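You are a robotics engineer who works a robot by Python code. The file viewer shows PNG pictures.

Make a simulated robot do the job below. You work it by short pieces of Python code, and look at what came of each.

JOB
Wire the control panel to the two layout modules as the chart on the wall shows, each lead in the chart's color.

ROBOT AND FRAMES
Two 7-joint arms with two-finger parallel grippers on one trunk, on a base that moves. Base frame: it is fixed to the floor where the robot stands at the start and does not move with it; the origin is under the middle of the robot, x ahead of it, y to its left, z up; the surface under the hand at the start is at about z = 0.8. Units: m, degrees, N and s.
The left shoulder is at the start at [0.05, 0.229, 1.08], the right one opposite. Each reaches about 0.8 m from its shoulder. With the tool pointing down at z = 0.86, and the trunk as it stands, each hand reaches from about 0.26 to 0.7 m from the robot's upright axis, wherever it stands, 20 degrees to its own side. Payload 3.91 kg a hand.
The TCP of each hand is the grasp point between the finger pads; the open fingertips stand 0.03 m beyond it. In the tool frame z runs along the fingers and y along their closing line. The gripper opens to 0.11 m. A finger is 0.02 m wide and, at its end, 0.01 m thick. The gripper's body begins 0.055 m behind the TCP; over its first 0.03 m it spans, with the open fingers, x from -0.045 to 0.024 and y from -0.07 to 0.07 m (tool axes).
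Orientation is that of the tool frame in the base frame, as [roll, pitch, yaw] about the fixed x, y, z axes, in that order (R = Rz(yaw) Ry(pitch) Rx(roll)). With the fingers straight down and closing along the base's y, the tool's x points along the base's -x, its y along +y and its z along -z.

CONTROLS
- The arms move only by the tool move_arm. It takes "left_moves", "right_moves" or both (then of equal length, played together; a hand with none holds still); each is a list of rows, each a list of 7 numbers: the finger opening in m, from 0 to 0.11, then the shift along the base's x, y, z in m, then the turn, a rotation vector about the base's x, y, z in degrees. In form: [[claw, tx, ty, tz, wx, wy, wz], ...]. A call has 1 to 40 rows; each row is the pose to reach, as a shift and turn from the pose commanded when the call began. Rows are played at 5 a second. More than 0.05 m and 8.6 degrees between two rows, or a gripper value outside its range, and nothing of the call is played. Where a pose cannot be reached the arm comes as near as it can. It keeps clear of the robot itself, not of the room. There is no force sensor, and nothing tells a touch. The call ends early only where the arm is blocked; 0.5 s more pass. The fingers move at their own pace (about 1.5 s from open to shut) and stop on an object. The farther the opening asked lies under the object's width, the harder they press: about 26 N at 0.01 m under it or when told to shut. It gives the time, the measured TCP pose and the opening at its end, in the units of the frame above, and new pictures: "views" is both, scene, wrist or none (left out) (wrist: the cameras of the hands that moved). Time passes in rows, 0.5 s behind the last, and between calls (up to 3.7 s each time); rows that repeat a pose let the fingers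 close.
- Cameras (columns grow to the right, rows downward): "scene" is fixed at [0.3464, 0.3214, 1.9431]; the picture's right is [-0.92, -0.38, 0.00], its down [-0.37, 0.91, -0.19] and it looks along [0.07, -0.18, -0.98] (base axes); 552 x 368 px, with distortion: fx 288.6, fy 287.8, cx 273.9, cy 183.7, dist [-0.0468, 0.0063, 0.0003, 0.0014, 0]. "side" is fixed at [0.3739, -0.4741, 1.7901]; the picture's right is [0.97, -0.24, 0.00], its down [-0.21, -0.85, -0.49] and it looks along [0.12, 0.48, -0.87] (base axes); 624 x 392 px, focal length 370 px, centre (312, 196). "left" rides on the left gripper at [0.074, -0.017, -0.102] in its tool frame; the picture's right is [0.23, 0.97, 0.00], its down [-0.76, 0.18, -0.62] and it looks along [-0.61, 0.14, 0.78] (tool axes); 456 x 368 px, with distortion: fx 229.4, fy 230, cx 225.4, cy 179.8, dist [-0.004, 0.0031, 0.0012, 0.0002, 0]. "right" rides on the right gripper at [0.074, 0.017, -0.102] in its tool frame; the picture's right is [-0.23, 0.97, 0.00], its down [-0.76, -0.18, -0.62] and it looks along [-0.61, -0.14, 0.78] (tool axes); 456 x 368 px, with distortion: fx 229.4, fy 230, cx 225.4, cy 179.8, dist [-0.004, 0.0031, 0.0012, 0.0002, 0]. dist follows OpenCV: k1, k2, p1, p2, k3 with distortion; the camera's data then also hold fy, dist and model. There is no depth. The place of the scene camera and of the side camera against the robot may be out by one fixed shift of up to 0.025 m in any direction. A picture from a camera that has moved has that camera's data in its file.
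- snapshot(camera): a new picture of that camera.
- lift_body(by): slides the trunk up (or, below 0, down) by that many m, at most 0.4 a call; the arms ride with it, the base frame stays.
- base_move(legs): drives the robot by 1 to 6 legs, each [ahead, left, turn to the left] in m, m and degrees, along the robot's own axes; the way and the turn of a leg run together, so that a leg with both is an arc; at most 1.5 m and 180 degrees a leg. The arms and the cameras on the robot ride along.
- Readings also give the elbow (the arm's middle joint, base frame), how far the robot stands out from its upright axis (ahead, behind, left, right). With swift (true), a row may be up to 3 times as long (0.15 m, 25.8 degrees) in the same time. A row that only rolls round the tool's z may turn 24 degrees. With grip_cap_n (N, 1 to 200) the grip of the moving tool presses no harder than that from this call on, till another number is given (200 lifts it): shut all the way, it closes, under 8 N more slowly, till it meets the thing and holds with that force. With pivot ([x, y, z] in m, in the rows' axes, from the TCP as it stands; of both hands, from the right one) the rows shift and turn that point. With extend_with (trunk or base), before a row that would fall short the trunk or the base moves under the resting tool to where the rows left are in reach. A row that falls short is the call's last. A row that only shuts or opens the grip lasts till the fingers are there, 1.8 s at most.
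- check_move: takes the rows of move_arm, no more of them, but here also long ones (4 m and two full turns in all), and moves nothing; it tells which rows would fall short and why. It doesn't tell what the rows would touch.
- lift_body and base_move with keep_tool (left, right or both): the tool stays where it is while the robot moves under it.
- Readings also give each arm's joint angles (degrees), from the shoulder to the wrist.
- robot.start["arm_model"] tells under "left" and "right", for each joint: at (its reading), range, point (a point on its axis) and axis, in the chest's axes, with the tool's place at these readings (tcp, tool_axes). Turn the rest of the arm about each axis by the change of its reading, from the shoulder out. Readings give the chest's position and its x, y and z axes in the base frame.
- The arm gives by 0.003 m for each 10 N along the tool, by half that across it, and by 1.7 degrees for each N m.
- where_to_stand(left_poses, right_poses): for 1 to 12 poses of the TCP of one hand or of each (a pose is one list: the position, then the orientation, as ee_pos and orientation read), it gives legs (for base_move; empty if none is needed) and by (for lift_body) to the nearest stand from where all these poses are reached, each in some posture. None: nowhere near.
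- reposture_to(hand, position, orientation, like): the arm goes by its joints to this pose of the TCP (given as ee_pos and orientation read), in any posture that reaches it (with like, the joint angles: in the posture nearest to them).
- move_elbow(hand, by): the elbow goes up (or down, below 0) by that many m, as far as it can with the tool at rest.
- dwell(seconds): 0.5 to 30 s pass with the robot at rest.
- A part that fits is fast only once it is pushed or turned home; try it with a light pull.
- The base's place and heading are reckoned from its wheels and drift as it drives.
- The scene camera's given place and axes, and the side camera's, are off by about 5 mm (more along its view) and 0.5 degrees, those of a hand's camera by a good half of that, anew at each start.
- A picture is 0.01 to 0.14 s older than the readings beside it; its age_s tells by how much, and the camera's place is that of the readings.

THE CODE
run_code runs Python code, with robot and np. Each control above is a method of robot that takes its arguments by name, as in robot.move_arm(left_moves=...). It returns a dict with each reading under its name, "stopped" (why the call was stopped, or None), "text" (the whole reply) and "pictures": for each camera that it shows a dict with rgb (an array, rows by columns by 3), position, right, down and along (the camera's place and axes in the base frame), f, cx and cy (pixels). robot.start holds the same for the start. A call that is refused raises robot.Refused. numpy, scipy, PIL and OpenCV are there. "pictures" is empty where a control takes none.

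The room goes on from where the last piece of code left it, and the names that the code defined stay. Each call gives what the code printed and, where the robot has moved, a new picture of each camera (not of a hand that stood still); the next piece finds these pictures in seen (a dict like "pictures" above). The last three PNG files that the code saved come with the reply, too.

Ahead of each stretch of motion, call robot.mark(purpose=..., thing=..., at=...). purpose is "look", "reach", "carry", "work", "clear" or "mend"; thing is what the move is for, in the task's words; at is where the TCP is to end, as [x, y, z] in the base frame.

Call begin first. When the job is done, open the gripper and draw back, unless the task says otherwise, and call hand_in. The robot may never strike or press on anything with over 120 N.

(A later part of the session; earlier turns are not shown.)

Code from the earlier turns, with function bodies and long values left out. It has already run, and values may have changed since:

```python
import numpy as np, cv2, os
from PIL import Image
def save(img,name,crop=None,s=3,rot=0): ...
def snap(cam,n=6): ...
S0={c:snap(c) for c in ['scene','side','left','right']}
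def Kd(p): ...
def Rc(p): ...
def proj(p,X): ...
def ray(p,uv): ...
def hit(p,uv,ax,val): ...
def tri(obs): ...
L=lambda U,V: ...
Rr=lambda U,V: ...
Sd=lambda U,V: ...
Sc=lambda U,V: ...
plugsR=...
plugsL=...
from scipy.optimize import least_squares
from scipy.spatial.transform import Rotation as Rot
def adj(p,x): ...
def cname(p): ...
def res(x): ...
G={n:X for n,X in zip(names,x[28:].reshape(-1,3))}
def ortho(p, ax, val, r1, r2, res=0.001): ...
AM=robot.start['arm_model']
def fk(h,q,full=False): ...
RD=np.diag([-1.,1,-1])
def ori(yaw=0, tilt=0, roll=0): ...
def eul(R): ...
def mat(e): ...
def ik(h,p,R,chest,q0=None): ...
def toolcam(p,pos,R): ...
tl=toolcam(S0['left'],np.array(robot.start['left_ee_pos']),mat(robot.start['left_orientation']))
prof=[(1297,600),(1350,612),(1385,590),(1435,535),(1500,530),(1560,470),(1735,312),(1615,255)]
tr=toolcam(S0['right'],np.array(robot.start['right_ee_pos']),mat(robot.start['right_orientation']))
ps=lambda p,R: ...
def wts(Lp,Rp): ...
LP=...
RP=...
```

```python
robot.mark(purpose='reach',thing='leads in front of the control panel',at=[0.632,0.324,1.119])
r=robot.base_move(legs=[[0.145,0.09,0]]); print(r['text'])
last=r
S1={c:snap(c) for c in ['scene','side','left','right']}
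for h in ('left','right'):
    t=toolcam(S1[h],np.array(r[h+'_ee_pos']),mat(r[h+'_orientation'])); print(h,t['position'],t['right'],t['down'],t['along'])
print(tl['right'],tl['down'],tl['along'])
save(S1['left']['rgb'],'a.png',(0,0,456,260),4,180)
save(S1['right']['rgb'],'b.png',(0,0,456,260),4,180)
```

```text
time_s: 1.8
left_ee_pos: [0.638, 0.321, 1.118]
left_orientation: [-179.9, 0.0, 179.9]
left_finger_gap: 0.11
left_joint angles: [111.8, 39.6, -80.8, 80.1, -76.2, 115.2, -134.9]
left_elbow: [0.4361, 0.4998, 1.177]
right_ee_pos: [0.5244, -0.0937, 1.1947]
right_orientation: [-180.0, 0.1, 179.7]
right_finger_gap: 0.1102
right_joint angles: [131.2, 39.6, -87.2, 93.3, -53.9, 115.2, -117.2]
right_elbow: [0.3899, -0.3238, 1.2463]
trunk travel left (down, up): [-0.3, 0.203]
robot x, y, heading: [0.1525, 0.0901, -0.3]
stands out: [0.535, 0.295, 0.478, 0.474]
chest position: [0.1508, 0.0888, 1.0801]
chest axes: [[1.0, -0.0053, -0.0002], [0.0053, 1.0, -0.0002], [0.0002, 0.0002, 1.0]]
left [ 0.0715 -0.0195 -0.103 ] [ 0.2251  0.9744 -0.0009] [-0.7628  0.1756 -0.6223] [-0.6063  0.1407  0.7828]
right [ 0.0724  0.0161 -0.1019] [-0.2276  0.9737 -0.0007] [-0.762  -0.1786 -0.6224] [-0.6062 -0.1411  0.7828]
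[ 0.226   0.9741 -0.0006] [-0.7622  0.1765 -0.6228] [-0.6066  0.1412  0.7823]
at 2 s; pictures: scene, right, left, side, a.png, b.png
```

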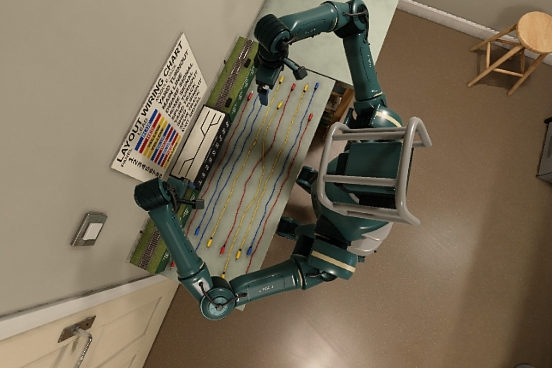

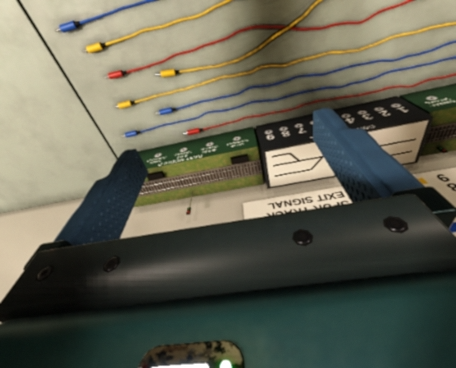

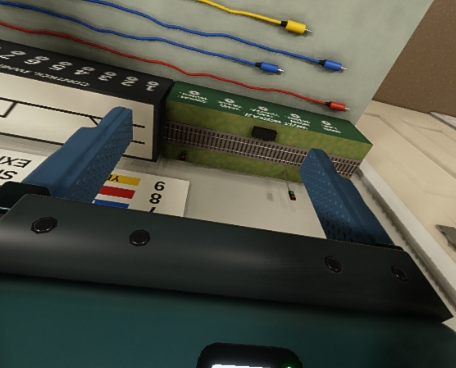

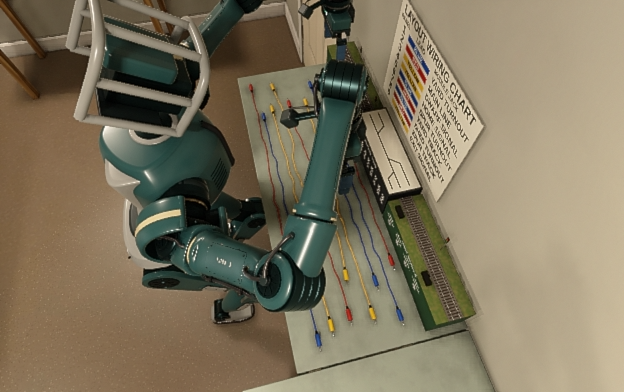

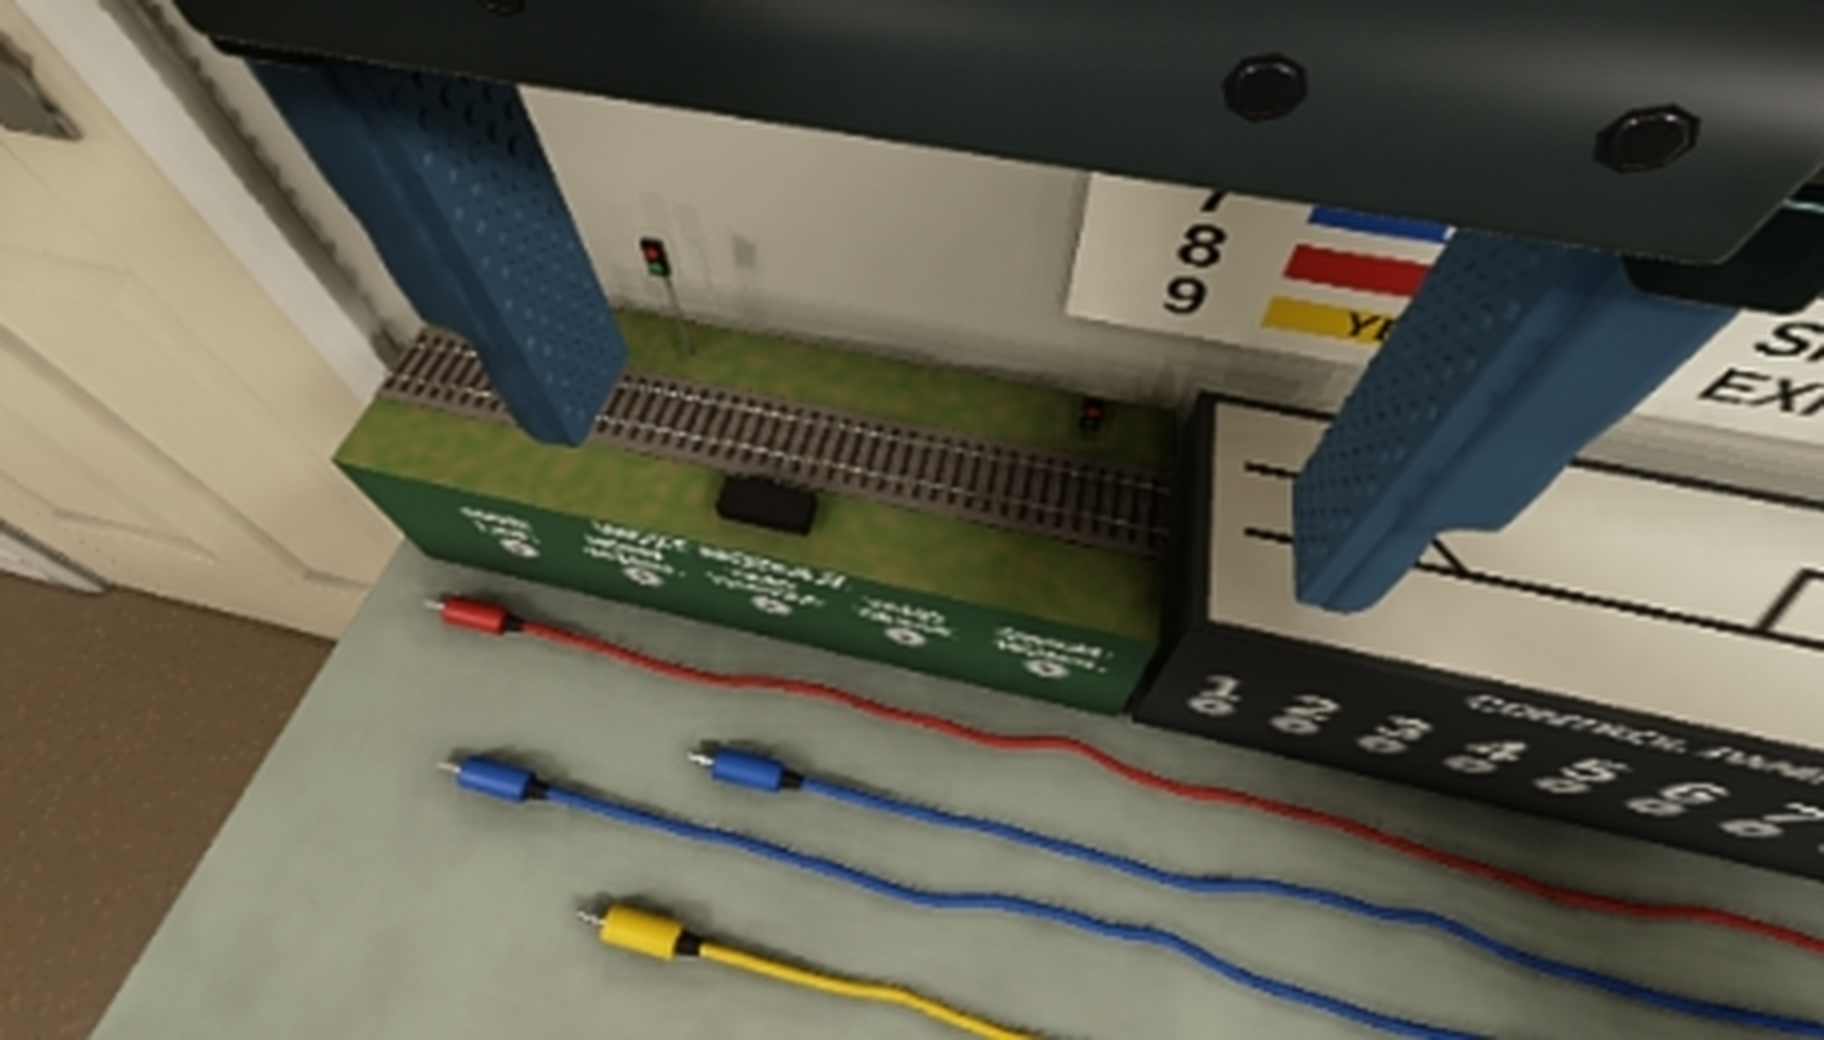

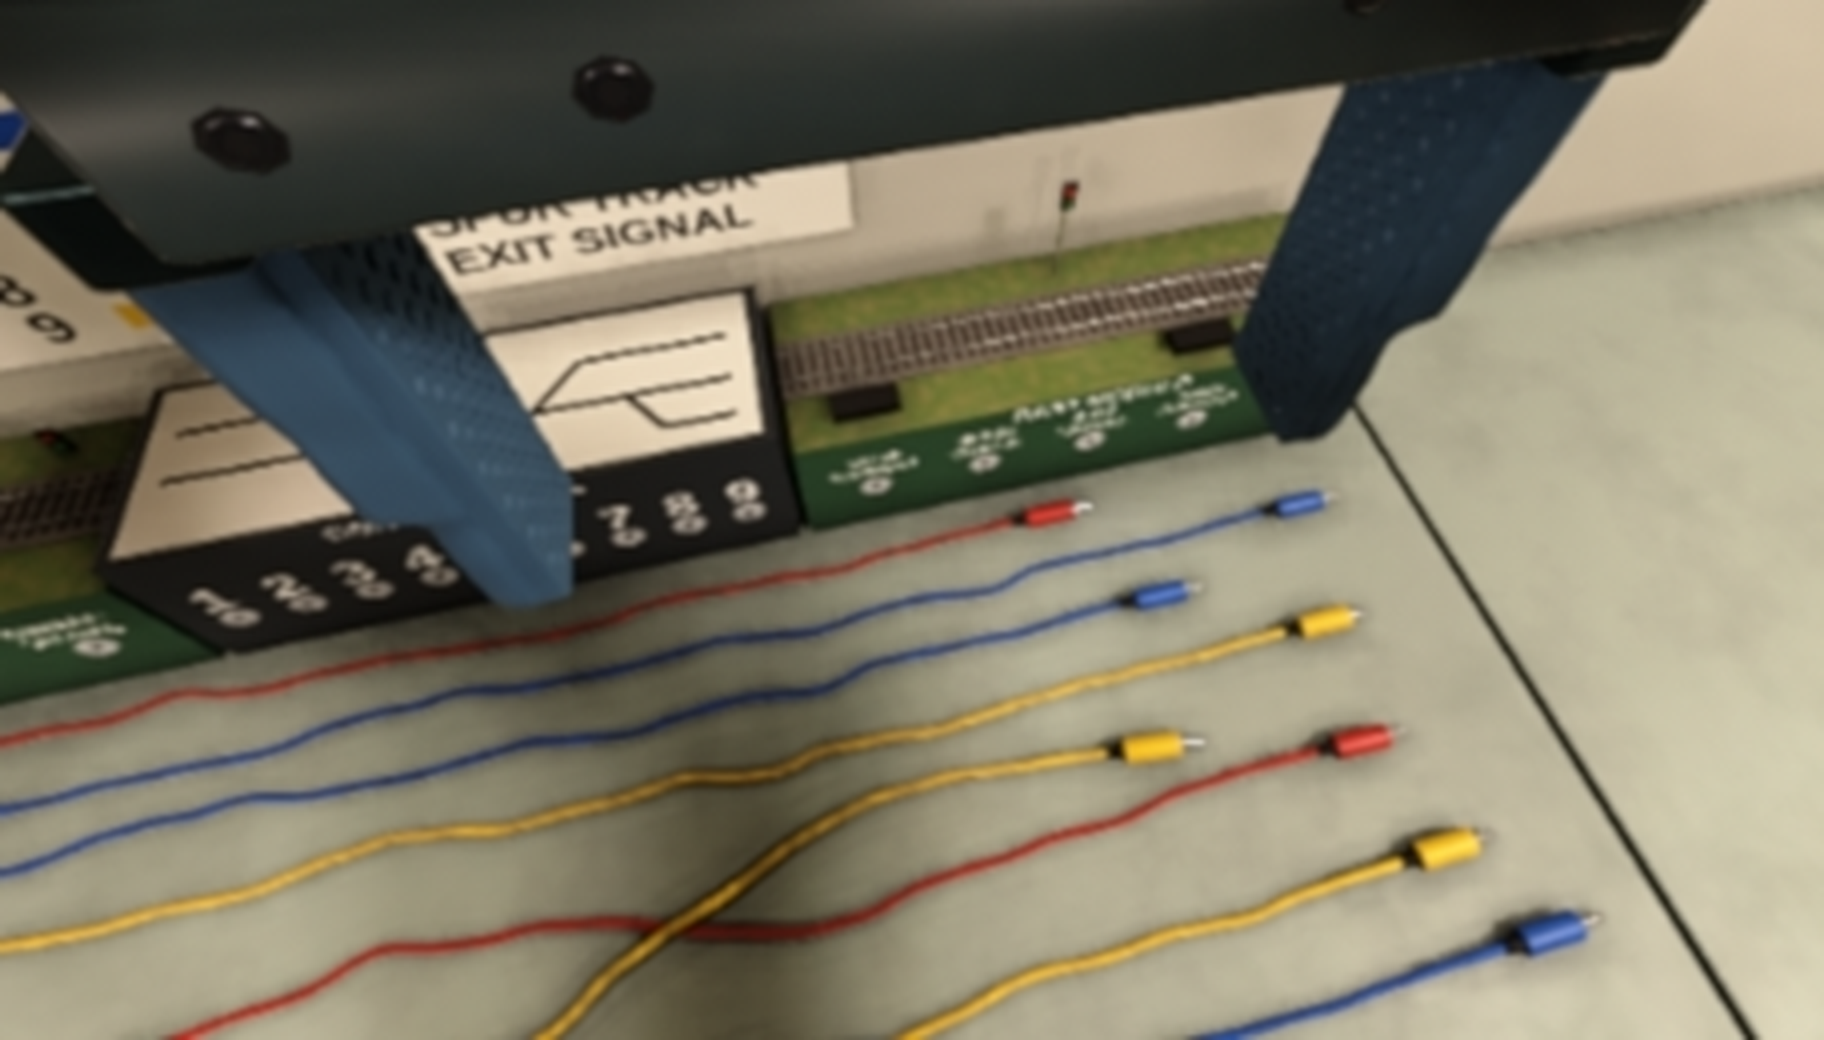

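```python
from scipy.spatial.transform import Slerp
from math import comb
H=('left','right')
for h in H:
    for S,rr in ((S0,robot.start),(S1,last)):
        ch=np.array(rr['chest position']);A=np.array(rr['chest axes']).T
        print(h,'cam in chest',A.T@(S[h]['position']-ch),'tcp in chest',A.T@(np.array(rr[h+'_ee_pos'])-ch),'fk',fk(h,rr[h+'_joint angles'])[0], S[h]['position'],S[h]['right'])
print(repr(last['left_ee_pos']),repr(last['left_joint angles']),repr(S1['left']['position'].tolist()))
def mountR(h):
    s=1 if h=='left' else -1
    al=np.array([-0.6064,0.1410*s,0.7826]); al/=np.linalg.norm(al)
    ri=np.cross([0,0,1.],al)*-1; ri/=np.linalg.norm(ri)
    if ri[1]<0: ri=-ri
    return np.array([ri,np.cross(al,ri),al])
MP={'left':np.array([0.074,-0.017,-0.102]),'right':np.array([0.074,0.017,-0.102])}
MR={h:mountR(h) for h in H}; print(MR)
def tcp_from_cam(h,p):
    R=Rot.from_matrix(Rc(p).T@MR[h]).as_matrix(); return p['position']-R@MP[h],R
for h in H:
    for S in (S0,S1):
        t,R=tcp_from_cam(h,S[h]); print(h,t,eul(R))
CMD={h:[np.array(last[h+'_ee_pos'],float),mat(last[h+'_orientation']),0.11] for h in H}
def bez(P,s):
    P=np.array(P,float); n=len(P)-1
    return sum(comb(n,i)*(1-s)**(n-i)*s**i*P[i] for i in range(n+1))
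def ramp(s,a,b):
    return float(np.clip((s-a)/(b-a),0,1))
def trap(t,a=0.2,b=0.25):
    v=1/(1-a/2-b/2)
    if t<a: return v*t*t/(2*a)
    if t>1-b: return 1-v*(1-t)**2/(2*b)
    return v*(t-a/2)
def curve(h,ctrl,R1=None,gap=None,rw=(0,1),gw=(0,1),start=None):
    p0,R0,g0=start or CMD[h]; R1=R0 if R1 is None else R1; gap=g0 if gap is None else gap
    sl=Slerp([0,1],Rot.from_matrix([R0,R1]))
    return lambda s:(bez([p0]+list(ctrl),s),sl(ramp(s,*rw)).as_matrix(),g0+(gap-g0)*ramp(s,*gw))
def sample(fs,vmax=0.045,wmax=8.2,nmin=2,start=None):
    st=start or CMD
    for n in range(nmin,80):
        out={h:[f(trap((i+1)/n)) for i in range(n)] for h,f in fs.items()}; ok=True
        for h,seq in out.items():
            prev=st[h]
            for q in seq:
                if np.linalg.norm(q[0]-prev[0])>vmax or np.degrees(Rot.from_matrix(q[1]@prev[1].T).magnitude())>wmax: ok=False;break
                prev=q
        if ok: return out
def rows(seqs):
    return {h+'_moves':[[float(q[2])]+[float(v) for v in q[0]-CMD[h][0]]+[float(v) for v in Rot.from_matrix(q[1]@CMD[h][1].T).as_rotvec(degrees=True)] for q in s] for h,s in seqs.items()}
def check(seqs): 
    t=robot.check_move(**rows(seqs))['text']; print(t); return t
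LOG=[]
def play(seqs,tag='',**kw):
    global last
    r=robot.move_arm(**rows(seqs),views='none',**kw); last=r
    for h,s in seqs.items(): CMD[h]=[s[-1][0].copy(),s[-1][1].copy(),s[-1][2]]
    print('t',r['time_s'],'rows',len(s),'stopped',r['stopped'],'chest',r['chest position'])
    if r['stopped']: print(r['text'])
    for h in seqs:
        print(h,'pos',r[h+'_ee_pos'],'err mm',np.round((np.array(r[h+'_ee_pos'])-CMD[h][0])*1000,1),'deg',np.round(Rot.from_matrix(mat(r[h+'_orientation'])@CMD[h][1].T).as_rotvec(degrees=True),2),'gap',r[h+'_finger_gap'],'q',np.round(r[h+'_joint angles']))
    return r
def look(tag,hands=H,n=4):
    d={'tag':tag,'r':last,'cmd':{h:[CMD[h][0].copy(),CMD[h][1].copy(),CMD[h][2]] for h in H}}
    for h in hands:
        d[h]=snap(h,n); t,R=tcp_from_cam(h,d[h]); print(h,'cam-tcp minus cmd mm',np.round((t-CMD[h][0])*1000,1),np.round(Rot.from_matrix(R@CMD[h][1].T).as_rotvec(degrees=True),2))
    LOG.append(d); return d
Rg={'left':ori(90,0,-11),'right':ori(-90,0,11)}
print(Rg['left'][:,2],Rg['right'][:,2])
pl={'left':G['Lr1'],'right':G['Rr1']}
fs={}
for h in H:
    e=pl[h]+np.array([-0.012,0,0.055])-Rg[h][:,2]*0.0265
    fs[h]=curve(h,[e+np.array([-0.02,0,0.10]),e],Rg[h],0.022,rw=(0,0.95),gw=(0,0.8)); print(e)
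sq=sample(fs); print(len(sq['left'])); check(sq)
```

```text
left cam in chest [0.4135 0.2167 0.1417] tcp in chest [0.4861 0.2347 0.0391] fk [0.4866 0.2347 0.0383] [0.4142 0.2163 1.2215] [-0.2277  0.9737 -0.0015]
left cam in chest [0.4145 0.2152 0.141 ] tcp in chest [0.486  0.2348 0.038 ] fk [0.4866 0.2347 0.0383] [0.5665 0.3018 1.221 ] [-0.2234  0.9748 -0.0008]
right cam in chest [ 0.3013 -0.1643  0.2172] tcp in chest [ 0.3748 -0.1809  0.1154] fk [ 0.3745 -0.1815  0.115 ] [ 0.302  -0.1647  1.297 ] [0.2278 0.9738 0.0019]
right cam in chest [ 0.3019 -0.1644  0.2164] tcp in chest [ 0.3745 -0.1805  0.1146] fk [ 0.3745 -0.1815  0.115 ] [ 0.4519 -0.0772  1.2965] [0.2327 0.9725 0.0011]
[0.638, 0.321, 1.118] [111.8, 39.6, -80.8, 80.1, -76.2, 115.2, -134.9] [0.5665, 0.3018, 1.221]
{'left': array([[ 0.2265,  0.974 , -0.    ],
       [-0.7622,  0.1772, -0.6226],
       [-0.6064,  0.141 ,  0.7826]]), 'right': array([[-0.2265,  0.974 , -0.    ],
       [-0.7622, -0.1772, -0.6226],
       [-0.6064, -0.141 ,  0.7826]])}
left [0.4884 0.2333 1.1196] [-179.9369    0.1108 -179.9271]
left [0.6405 0.3185 1.1189] [-179.9454   -0.0269  179.8173]
right [ 0.376  -0.1816  1.195 ] [179.8933   0.0308 179.9241]
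right [ 0.526  -0.0946  1.1946] [179.9567   0.0965 179.6323]
[ 0.1908 -0.     -0.9816] [ 0.1908  0.     -0.9816]
[0.6577 0.538  0.892 ]
[ 0.6557 -0.2052  0.892 ]
16
every row is in reach
at 2 s; pictures: scene, side
```

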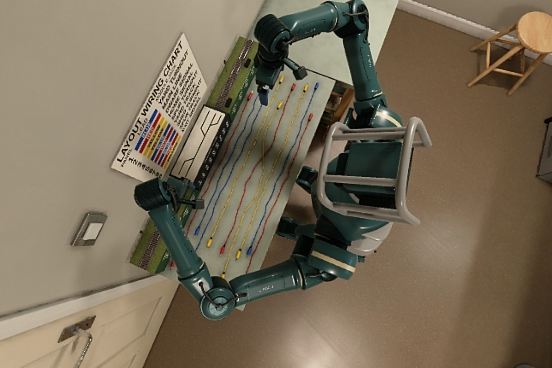

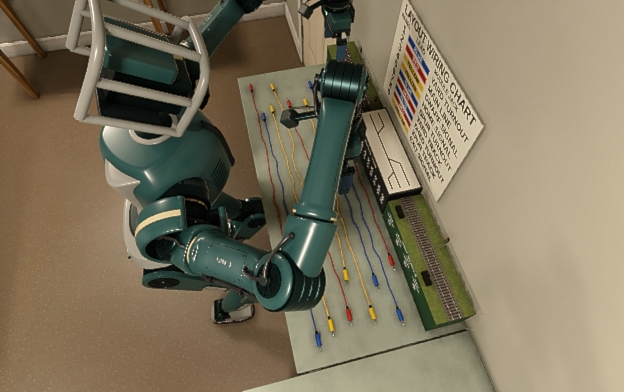

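```python
robot.mark(purpose='reach',thing='red lead',at=[0.668,0.538,0.838])
play(sq); d=look('pre r1')
def show(d,crop=None,s=3,names=('a.png','b.png')):
    for h,n in zip(H,names):
        if h in d: save(d[h]['rgb'],n,crop,s,180)
show(d,(0,0,456,260),4)
```

```text
t 5.3 rows 16 stopped None chest [0.1521, 0.0889, 1.0798]
left pos [0.6601, 0.5382, 0.8934] err mm [2.4 0.2 1.4] deg [ 0.1  0.3 -0.1] gap 0.0221 q [ 100.   69. -104.   85.  -89.   76.  -74.]
right pos [0.6574, -0.2058, 0.8918] err mm [ 1.7 -0.6 -0.2] deg [ 0.  -0.2  0.2] gap 0.0224 q [ 114.   53. -122.   99.  -85.   67.  -47.]
left cam-tcp minus cmd mm [ 3.7 -1.9  1.8] [ 0.1   0.33 -0.09]
right cam-tcp minus cmd mm [ 2.6 -1.8 -0.2] [ 0.01 -0.09  0.19]
at 5 s; pictures: scene, right, left, side, a.png, b.png
```

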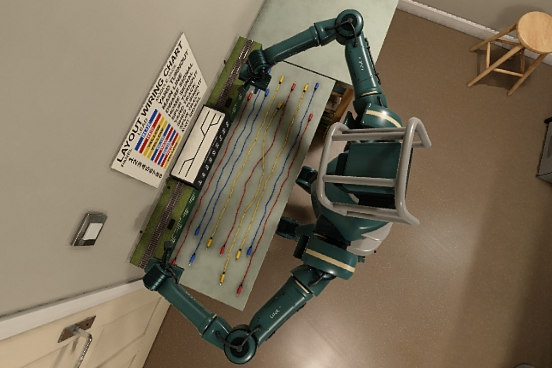

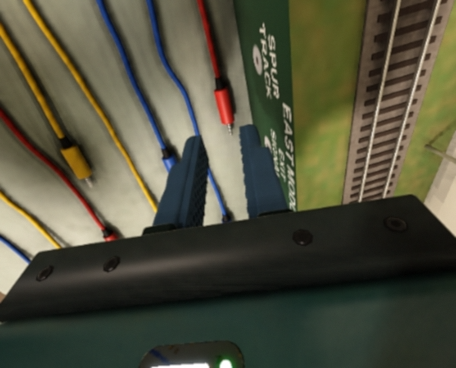

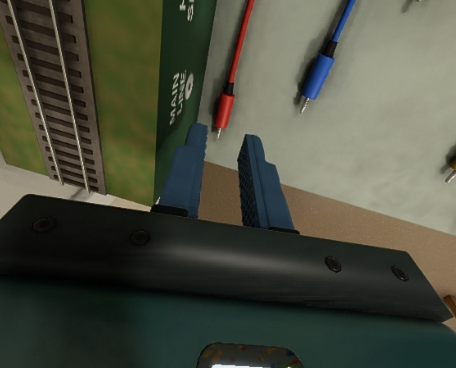

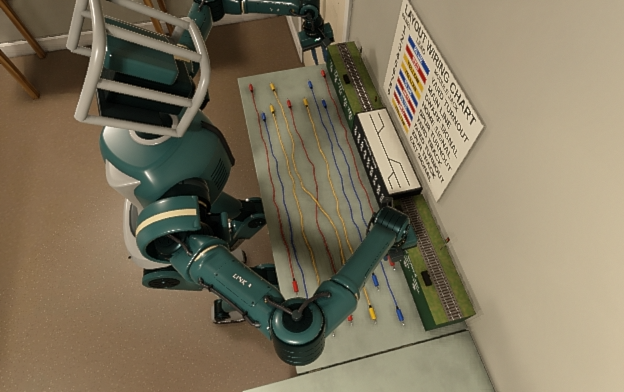

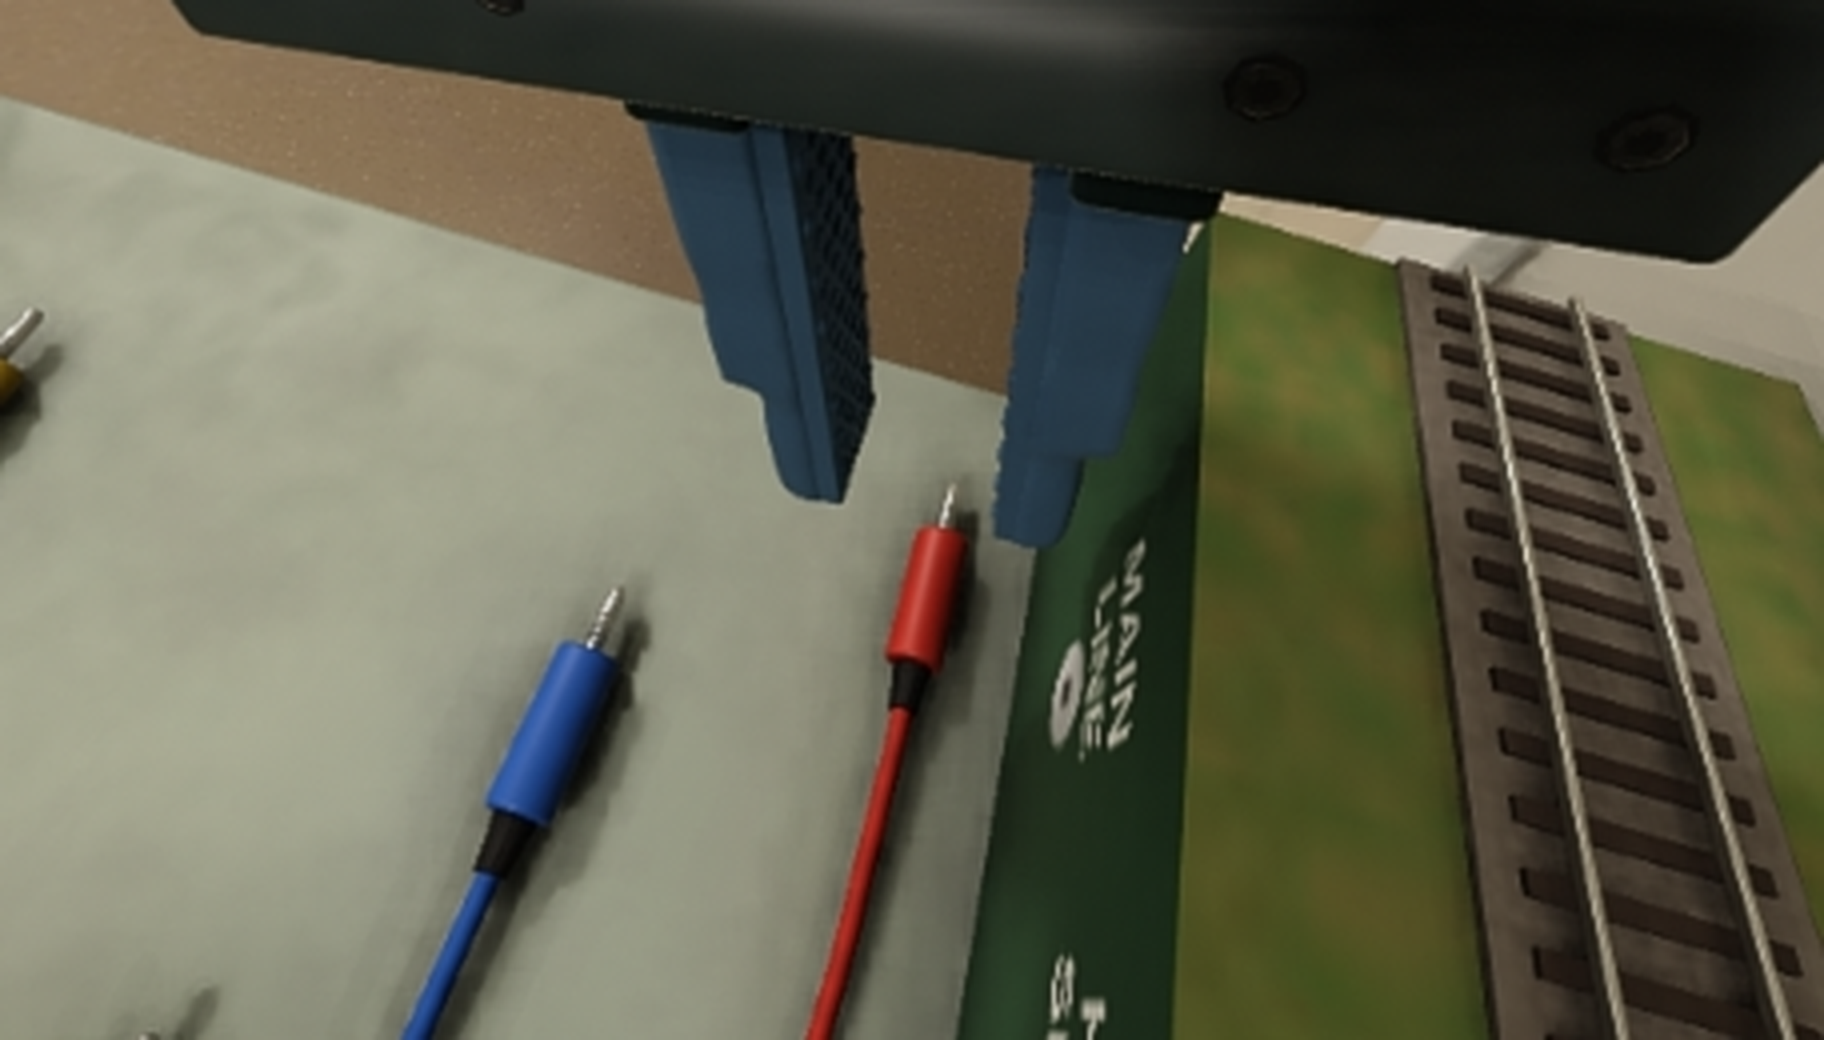

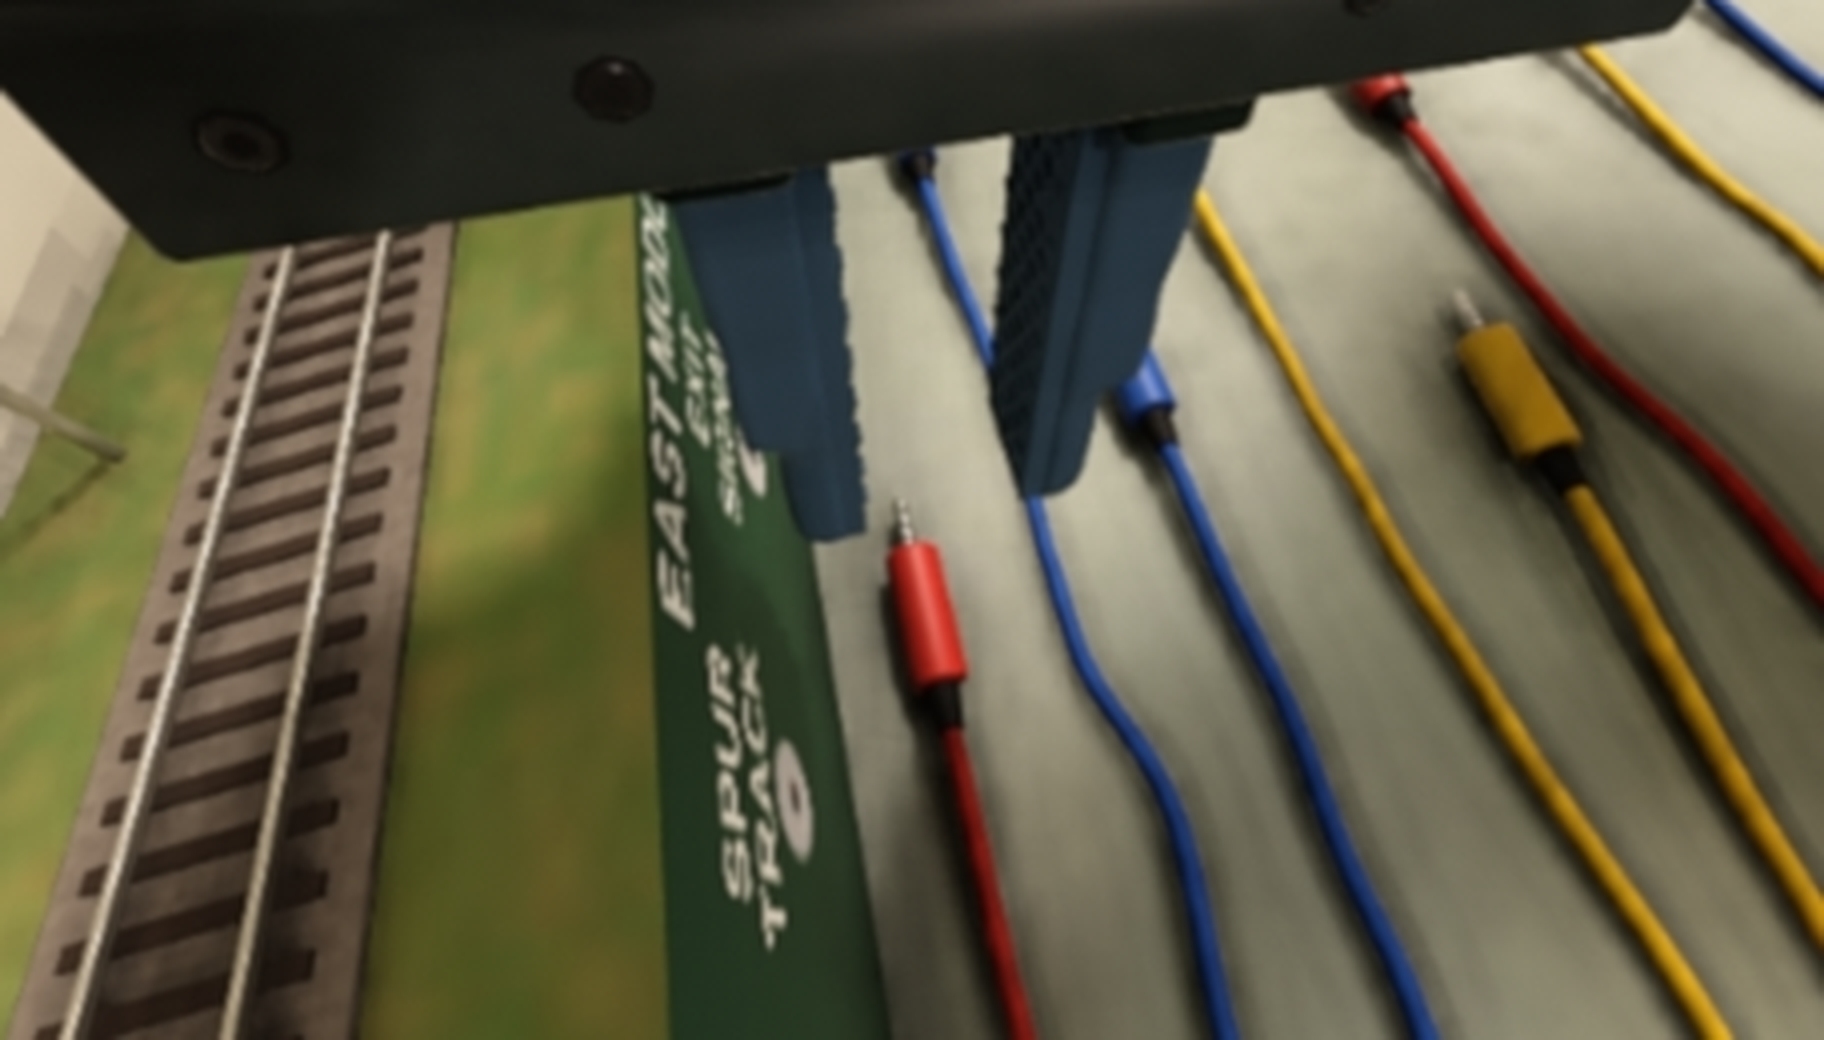

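```python
from scipy.spatial import ConvexHull
def chroma(img,col):
    f=img.astype(float); R,G_,B=f[...,0],f[...,1],f[...,2]; s=(R+G_+B)/3+25
    if col=='r': return np.clip(((R-G_)/s-0.10)/0.75,0,1)
    if col=='b': return np.clip(((B-R)/s-0.0)/0.70,0,1)
    return np.clip(((R-B)/s-0.35)/0.65,0,1)
def cyl_pts(c,a,r,l,n=24):
    a=a/np.linalg.norm(a); e1=np.cross(a,[0.01,0.02,1.]); e1/=np.linalg.norm(e1); e2=np.cross(a,e1)
    t=np.linspace(0,2*np.pi,n,endpoint=False); ring=r*(np.outer(np.cos(t),e1)+np.outer(np.sin(t),e2))
    return np.vstack([c+a*l/2+ring,c-a*l/2+ring])
def hull_sdf(uv,pix):
    eq=ConvexHull(uv).equations; return (pix@eq[:,:2].T+eq[:,2]).max(1)
RB,LB=0.0065,0.030
def axis(yaw,pitch=0): return np.array([np.cos(yaw)*np.cos(pitch),np.sin(yaw)*np.cos(pitch),np.sin(pitch)])
def blob_near(p,X,col,rad=25):
    A=chroma(p['rgb'],col); w=np.linalg.norm(np.diff(proj(p,[X,X+p['right']*0.012]),axis=0))
    k=max(2,int(w*0.62)); m=cv2.morphologyEx((A>0.5).astype(np.uint8),cv2.MORPH_OPEN,cv2.getStructuringElement(cv2.MORPH_ELLIPSE,(k|1,k|1)))
    n,lab,st,cen=cv2.connectedComponentsWithStats(m); u=proj(p,X)[0]
    if n<2: return None
    dd=np.linalg.norm(cen[1:]-u,axis=1); i=dd.argmin()
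    return cen[1+i] if dd[i]<rad else None
def fit_plug(p,X,yaw,col,size=False,rad=25,seed=True):
    X=np.array(X,float)
    if seed:
        u=blob_near(p,X,col,rad)
        if u is not None: X=hit(p,u,2,X[2])[0]
    A=chroma(p['rgb'],col); x=np.array([X[0],X[1],yaw,RB,LB]); hh,ww=A.shape
    for it in range(2):
        uv=proj(p,cyl_pts(np.r_[x[:2],X[2]],axis(x[2]),x[3],x[4])); lo=np.maximum(uv.min(0)-6,0).astype(int); hi=np.minimum(uv.max(0)+7,[ww,hh]).astype(int)
        pix=np.array([(i,j) for i in range(lo[0],hi[0]) for j in range(lo[1],hi[1])]); pix=pix[hull_sdf(uv,pix)<3.0]; a=A[pix[:,1],pix[:,0]]
        def f(y):
            r_,l_=(y[3],y[4]) if size else (RB,LB)
            s=hull_sdf(proj(p,cyl_pts(np.r_[y[:2],X[2]],axis(y[2]),r_,l_)),pix); return np.r_[1/(1+np.exp(np.clip(s/0.4,-30,30)))-a,(y[3]-RB),(y[4]-LB)]
        s=least_squares(f,x,x_scale=[.001,.001,.05,.001,.001],diff_step=None); x=s.x
    return np.r_[x[:2],X[2]],x[2],x[3:],np.sqrt(np.mean(s.fun**2))
def fit_ring(p,X,rad=0.005,dbg=None,ro=0.0082,ri=0.0028):
    res=0.0002; w=0.0115+rad
    im=ortho(p,0,X[0],(X[2]-w,X[2]+w),(X[1]-w,X[1]+w),res); g=im.astype(np.float32).min(2)
    n=int(0.0108/res); yy,xx=np.mgrid[-n:n+1,-n:n+1]*res; rr=np.hypot(xx,yy)
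    T=cv2.GaussianBlur(((rr<ro)&(rr>ri)).astype(np.float32),(0,0),3); M=((rr<0.0108)&(yy>-ro-0.0003)).astype(np.float32)
    c=cv2.matchTemplate(g,T,cv2.TM_CCOEFF_NORMED,mask=M); c=np.nan_to_num(c,nan=-1,posinf=-1,neginf=-1); j,i=np.unravel_index(c.argmax(),c.shape)
    Y=np.array([X[0],X[1]+w-(i+n)*res,X[2]+w-(j+n)*res])
    if dbg is not None:
        cv2.circle(im,(int(i+n),int(j+n)),int(ro/res),(255,0,0),1); cv2.circle(im,(int(i+n),int(j+n)),2,(255,0,0),1); dbg.append(cv2.resize(im,(160,160)))
    return Y,float(c.max())
JY={f'j{i+1}':0.2171-0.032*i for i in range(9)}
JY.update({f'W{i+1}':0.2814+0.0585*(4-i) for i in range(5)}); JY.update({f'E{i+1}':-0.1085-0.0622*i for i in range(4)})
d=LOG[-1]
for h,k in (('left','Lr1'),('left','Lb3'),('right','Rr1'),('right','Ry6')):
    print(h,k,G[k],fit_plug(d[h],G[k],np.radians(90 if h=='left' else -90),k[1],size=True))
dbg=[]
for p,ks in ((d['left'],['W1']),(d['right'],['E2']),(S1['left'],['W1','W2','W3','W4','W5','j1','j2','j3','j4','j5','j6','j7']),(S1['right'],['W5','j1','j2','j3','j4','j7','j8','j9','E1','E2','E3','E4'])):
    for k in ks: print(k,round(JY[k],4),fit_ring(p,np.array([0.696,JY[k],0.8455]),0.009,dbg))
def tile(dbg,name,nc=9):
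    dbg=dbg+[np.zeros_like(dbg[0])]*(-len(dbg)%nc); Image.fromarray(np.vstack([np.hstack(dbg[i:i+nc]) for i in range(0,len(dbg),nc)])).save(name)
tile(dbg,'a.png')
```

```text
left Lr1 [0.6747 0.538  0.811 ] (array([0.6788, 0.535 , 0.811 ]), np.float64(1.5646023414295367), array([0.0059, 0.0266]), np.float64(0.07216991351171395))
left Lb3 [0.6136 0.4948 0.8109] (array([0.6184, 0.4909, 0.8109]), np.float64(1.5676641745062099), array([0.0058, 0.028 ]), np.float64(0.05454792898539035))
right Rr1 [ 0.6728 -0.2052  0.8109] (array([ 0.6744, -0.2005,  0.8109]), np.float64(-1.5856480753355882), array([0.0059, 0.0264]), np.float64(0.07236033216939441))
right Ry6 [ 0.5402 -0.2142  0.811 ] (array([ 0.5431, -0.2099,  0.811 ]), np.float64(-1.6676723499044837), array([0.0063, 0.0251]), np.float64(0.09555864441251621))
W1 0.5154 (array([0.696 , 0.5193, 0.85  ]), 0.35892292857170105)
E2 -0.1707 (array([ 0.696 , -0.1656,  0.848 ]), 0.9341679215431213)
W1 0.5154 (array([0.696 , 0.5141, 0.8388]), 0.8236552476882935)
W2 0.4569 (array([0.696, 0.455, 0.839]), 0.8789109587669373)
W3 0.3984 (array([0.696 , 0.3965, 0.8396]), 0.8531935214996338)
W4 0.3399 (array([0.696 , 0.3376, 0.8392]), 0.884587287902832)
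W5 0.2814 (array([0.696 , 0.2785, 0.8394]), 0.9029921889305115)
j1 0.2171 (array([0.696 , 0.2126, 0.8396]), 0.9156413674354553)
j2 0.1851 (array([0.696 , 0.1802, 0.8398]), 0.8865382671356201)
j3 0.1531 (array([0.696 , 0.1476, 0.8402]), 0.855312705039978)
j4 0.1211 (array([0.696 , 0.115 , 0.8402]), 0.8692488074302673)
j5 0.0891 (array([0.696 , 0.0822, 0.8402]), 0.8954099416732788)
j6 0.0571 (array([0.696 , 0.0498, 0.8406]), 0.9021940231323242)
j7 0.0251 (array([0.696 , 0.0172, 0.8404]), 0.8665491938591003)
W5 0.2814 (array([0.696 , 0.2799, 0.8454]), 0.8288360238075256)
j1 0.2171 (array([0.696 , 0.2156, 0.8446]), 0.7978532314300537)
j2 0.1851 (array([0.696 , 0.1838, 0.8446]), 0.783985435962677)
j3 0.1531 (array([0.696 , 0.1522, 0.8438]), 0.8194214701652527)
j4 0.1211 (array([0.696 , 0.1202, 0.8436]), 0.840869665145874)
j7 0.0251 (array([0.696 , 0.0246, 0.8424]), 0.818301796913147)
j8 -0.0069 (array([ 0.696 , -0.0076,  0.8424]), 0.8286671042442322)
j9 -0.0389 (array([ 0.696 , -0.0398,  0.8428]), 0.7833382487297058)
E1 -0.1085 (array([ 0.696 , -0.11  ,  0.8414]), 0.8315200805664062)
E2 -0.1707 (array([ 0.696 , -0.1724,  0.8414]), 0.8080555200576782)
E3 -0.2329 (array([ 0.696 , -0.2354,  0.8408]), 0.7918645739555359)
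E4 -0.2951 (array([ 0.696 , -0.2984,  0.8406]), 0.7674831748008728)
at 5 s; pictures: a.png
```

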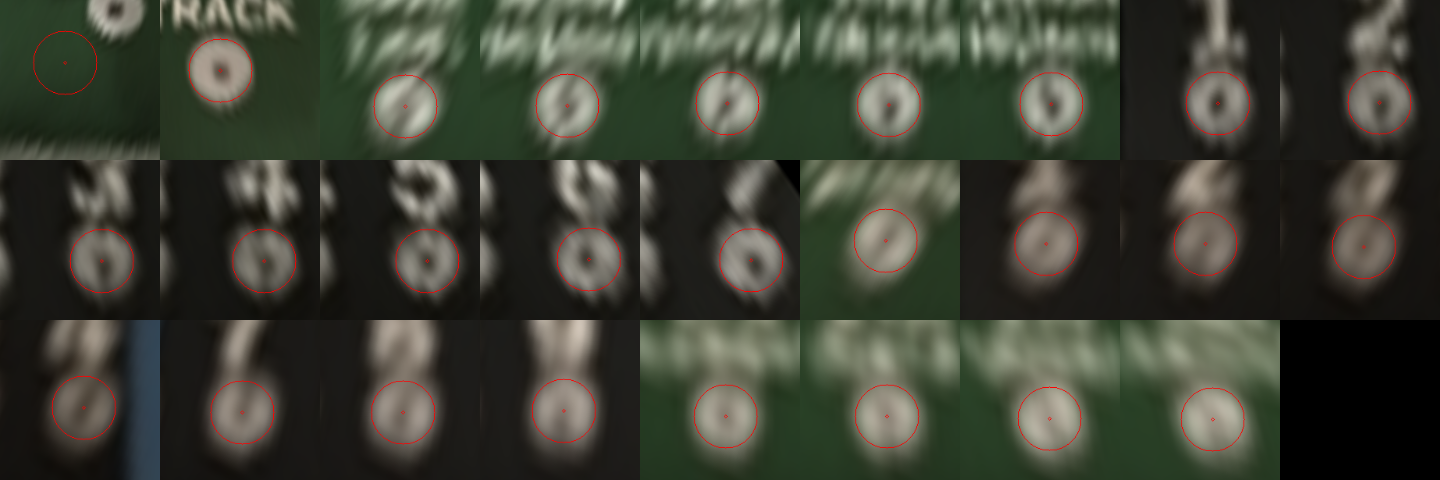

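```python
RB,LB=0.006,0.028
def uvr(U,V,hgt=260): return np.array([456-U/4-.5,hgt-V/4-.5])
# finger features: (hand, gap, side, feature, uv)
FF=[('left',.11,1,'tn',uvr(583,445)),('left',.11,1,'tf',uvr(628,358)),('left',.11,1,'st',uvr(427,322)),('left',.11,1,'top',uvr(247,62)),
('left',.11,-1,'tn',uvr(1299,602)),('left',.11,-1,'tf',uvr(1293,488)),('left',.11,-1,'st',uvr(1505,528)),('left',.11,-1,'top',uvr(1733,312)),
('left',.0221,1,'tn',uvr(842,503)),('left',.0221,1,'tf',uvr(875,402)),('left',.0221,1,'st',uvr(724,380)),('left',.0221,1,'top',uvr(648,122)),
('left',.0221,-1,'tn',uvr(995,538)),('left',.0221,-1,'st',uvr(1117,455)),('left',.0221,-1,'top',uvr(1188,220)),
('right',.1102,1,'tn',uvr(570,595)),('right',.1102,1,'tf',uvr(571,480)),('right',.1102,1,'st',uvr(375,520)),('right',.1102,1,'top',uvr(130,290)),
('right',.1102,-1,'tn',uvr(1282,442)),('right',.1102,-1,'tf',uvr(1233,352)),('right',.1102,-1,'st',uvr(1438,316)),('right',.1102,-1,'top',uvr(1606,74)),
('right',.0224,1,'tn',uvr(865,532)),('right',.0224,1,'st',uvr(745,447)),('right',.0224,1,'top',uvr(668,202)),
('right',.0224,-1,'tn',uvr(1025,498)),('right',.0224,-1,'tf',uvr(992,398)),('right',.0224,-1,'st',uvr(1140,372)),('right',.0224,-1,'top',uvr(1214,138))]
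FP={'tn':[0.0095,0.0005,0.03],'tf':[-0.0095,0.0005,0.03],'st':[0.01,0.015,0.0],'top':[0.01,0.015,-0.045]}
def pose_of(h,r,p):
    t,R=tcp_from_cam(h,p); t2=np.array(r[h+'_ee_pos']); R2=mat(r[h+'_orientation'])
    return (t+t2)/2,Rot.from_matrix([R,R2]).mean().as_matrix()
def cam_at(h,p,t,R,he):
    q=dict(p); q['position']=t+R@(MP[h]+he[:3]); M=(R@Rot.from_rotvec(he[3:6]).as_matrix()@MR[h].T).T
    q['right'],q['down'],q['along']=M; return q
VIEWS=[]
def addview(h,p,r,obs,pre=False):
    t,R=pose_of(h,r,p); VIEWS.append(dict(h=h,p=p,t=t,R=R,obs=obs,pre=pre))
def ringobs(p,ks,x=0.696,rad=0.009,thr=0.75,z=0.8455):
    o={}
    for k in ks:
        Y,c=fit_ring(p,np.array([x,JY[k],z]),rad)
        if c>thr: o[k]=proj(p,Y)[0]
        else: print('skip',k,c)
    return o
def plugobs(p,ks):
    o={}
    for k in ks:
        X,yw,_,e=fit_plug(p,G[k],np.radians(90 if k[0]=='L' else -90),k[1]); o[k]=proj(p,X)[0]
    return o
r1_={'left_ee_pos':[0.638,0.321,1.118],'left_orientation':[-179.9,0,179.9],'right_ee_pos':[0.5244,-0.0937,1.1947],'right_orientation':[180,0.1,179.7]}
addview('left',S0['left'],robot.start,{**ringobs(S0['left'],['W3','W4','W5','j1','j2','j3','j4','j5','E1']),**plugobs(S0['left'],['Lb2','Ly4','Lr5','Ly6','Ly7','Lb8','Lr9'])},True)
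addview('right',S0['right'],robot.start,{**ringobs(S0['right'],['W5','j1','j2','j8','j9','E1','E2','E3','E4']),**plugobs(S0['right'],['R'+k for k in plugsR])},True)
addview('left',S1['left'],r1_,{**ringobs(S1['left'],['W1','W2','W3','W4','W5','j1','j2','j3','j4','j5','j6','j7']),**plugobs(S1['left'],['Lr1','Lb2','Lb3','Ly4'])})
addview('right',S1['right'],r1_,{**ringobs(S1['right'],['W5','j1','j2','j3','j4','j7','j8','j9','E1','E2','E3','E4']),**plugobs(S1['right'],['R'+k for k in plugsR if k!='r9'])})
d=LOG[-1]
addview('left',d['left'],d['r'],{**ringobs(d['left'],['W1'],x=0.70),**plugobs(d['left'],['Lr1','Lb3'])})
addview('right',d['right'],d['r'],{**ringobs(d['right'],['E2']),**plugobs(d['right'],['Rr1','Ry6'])})
PK=['L'+k for k in plugsL]+['R'+k for k in plugsR]
def jack(k,g):
    # g: x0, yaw, z, y_j1, pitch_j, y_W5, pitch_W, y_E1, pitch_E
    i=int(k[1]); y={'j':g[3]-g[4]*(i-1),'W':g[5]+g[6]*(5-i),'E':g[7]-g[8]*(i-1)}[k[0]]
    return np.array([g[0]-g[1]*(y-0.09),y,g[2]])
def bundle():
    global HE,JG,ZP,PXY,DR
    nv=len(VIEWS); fk_=list(FP)
    def un(x): return {'left':x[:6],'right':x[6:12]},x[12:21],x[21],x[22:25],x[25:37].reshape(4,3),x[37:73].reshape(18,2),x[73:].reshape(nv,6)
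    def f(x,rep=False):
        he,g,zp,dr,fp,pxy,dv=un(x); r=[]
        for h in H:
            c=cam_at(h,S0[h],np.zeros(3),np.eye(3),he[h]); ff=[q for q in FF if q[0]==h]
            X=[fp[fk_.index(q[3])]*[1,q[2],1]+[0,q[2]*q[1]/2,0] for q in ff]
            e=proj(c,X)-[q[4] for q in ff]; r+=list(e.ravel()/0.6); r+=list(he[h][:3]/0.003)+list(he[h][3:]/np.radians(0.3))
            if rep: print('fingers',h,np.sqrt((e**2).mean()))
        r+=list(((fp-np.array(list(FP.values())))/np.array([[.0007,.001,.0007],[.0007,.001,.0007],[.0007,.001,.002],[.0007,.001,.002]])).ravel())
        for v,e6 in zip(VIEWS,dv):
            t=v['t']+e6[:3]; R=Rot.from_rotvec(e6[3:]).as_matrix()@v['R']
            if v['pre']: M=Rot.from_rotvec([0,0,dr[2]]).as_matrix(); t=M@t+[dr[0],dr[1],0]; R=M@R
            c=cam_at(v['h'],v['p'],t,R,he[v['h']]); v['cam']=c
            X=[np.r_[pxy[PK.index(k)],zp] if k in PK else jack(k,g) for k in v['obs']]
            e=proj(c,X)-np.array(list(v['obs'].values())); r+=list(e.ravel()/0.25); r+=list(e6[:3]/0.0007)+list(e6[3:]/np.radians(0.1))
            if rep: print(v['h'],len(X),'rms px',round(np.sqrt((e**2).mean()),2),'dpose',np.round(e6[:3]*1000,1),np.round(np.degrees(e6[3:]),2))
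        r+=list(dr/[0.004,0.004,0.005]); r+=list((pxy-np.array([G[k][:2] for k in PK])).ravel()/0.05)
        return np.array(r)
    x0=np.r_[np.zeros(12),0.696,0,0.8455,0.2171,0.032,0.2814,0.0585,-0.1085,0.0622,0.811,0,0,0,np.array(list(FP.values())).ravel(),np.array([G[k][:2] for k in PK]).ravel(),np.zeros(6*nv)]
    s=least_squares(f,x0,loss='soft_l1',f_scale=2,x_scale=0.001); f(s.x,True)
    HE,JG,ZP,DR,fp,pxy,dv=un(s.x); PXY={k:np.r_[p,ZP] for k,p in zip(PK,pxy)}
    sd=np.sqrt(np.diag(np.linalg.pinv(s.jac.T@s.jac)))
    print('cost',s.cost,'HE',{h:(np.round(HE[h][:3]*1000,1),np.round(np.degrees(HE[h][3:]),2)) for h in H}); print('JG',JG,sd[12:21],'ZP',ZP,sd[21],'drift',DR); print(fp)
bundle()
for k in PK: print(k,PXY[k])
```

```text
fingers left 1.0863914897262965
fingers right 1.1033994537164313
left 16 rms px 0.04 dpose [-0.   0.  -0.2] [ 0.02  0.02 -0.01]
right 18 rms px 0.11 dpose [ 0.  -0.1 -0.1] [0.   0.04 0.03]
left 16 rms px 0.08 dpose [ 0.6 -0.1  0.3] [-0.   -0.07 -0.04]
right 20 rms px 0.12 dpose [ 0.3 -0.1  0.1] [-0.03 -0.04  0.02]
left 3 rms px 0.06 dpose [-1.5  0.1 -0.3] [ 0.01  0.03 -0.04]
right 3 rms px 0.18 dpose [0.2 0.1 0.1] [ 0.07 -0.02 -0.19]
cost 90.39387451235974 HE {'left': (array([-3. ,  0.9,  2.8]), array([-0.41, -0.08, -0.19])), 'right': (array([-2.3,  0.2,  2.6]), array([-0.15, -0.14, -0.35]))}
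JG [ 0.6977  0.0018  0.8427  0.2192  0.032   0.284   0.0581 -0.1063  0.0622] [0.0007 0.0014 0.0013 0.0005 0.0001 0.0005 0.0002 0.0007 0.0002] ZP 0.8078350403989721 0.001134180977582377 drift [-0.     -0.0019  0.0016]
[[ 0.0094  0.0012  0.0296]
 [-0.0095  0.0012  0.0296]
 [ 0.0097  0.0147 -0.0003]
 [ 0.0097  0.0147 -0.0416]]
Lr1 [0.6746 0.5393 0.8078]
Lb2 [0.6409 0.3954 0.8078]
Lb3 [0.6144 0.4952 0.8078]
Ly4 [0.5796 0.4151 0.8078]
Lr5 [0.5211 0.4223 0.8078]
Ly6 [0.4801 0.5161 0.8078]
Ly7 [0.4593 0.413  0.8078]
Lb8 [0.425  0.3865 0.8078]
Lr9 [0.4036 0.5312 0.8078]
Rr1 [ 0.6759 -0.2031  0.8078]
Rb2 [ 0.6484 -0.3466  0.8078]
Rb3 [ 0.6156 -0.2465  0.8078]
Ry4 [ 0.5816 -0.3254  0.8078]
Ry6 [ 0.5441 -0.2127  0.8078]
Rr5 [ 0.5227 -0.3149  0.8078]
Ry7 [ 0.4718 -0.3282  0.8078]
Rb8 [ 0.4316 -0.3561  0.8078]
Rr9 [ 0.4051 -0.2108  0.8078]
at 5 s; pictures: none, as the robot has not moved
```

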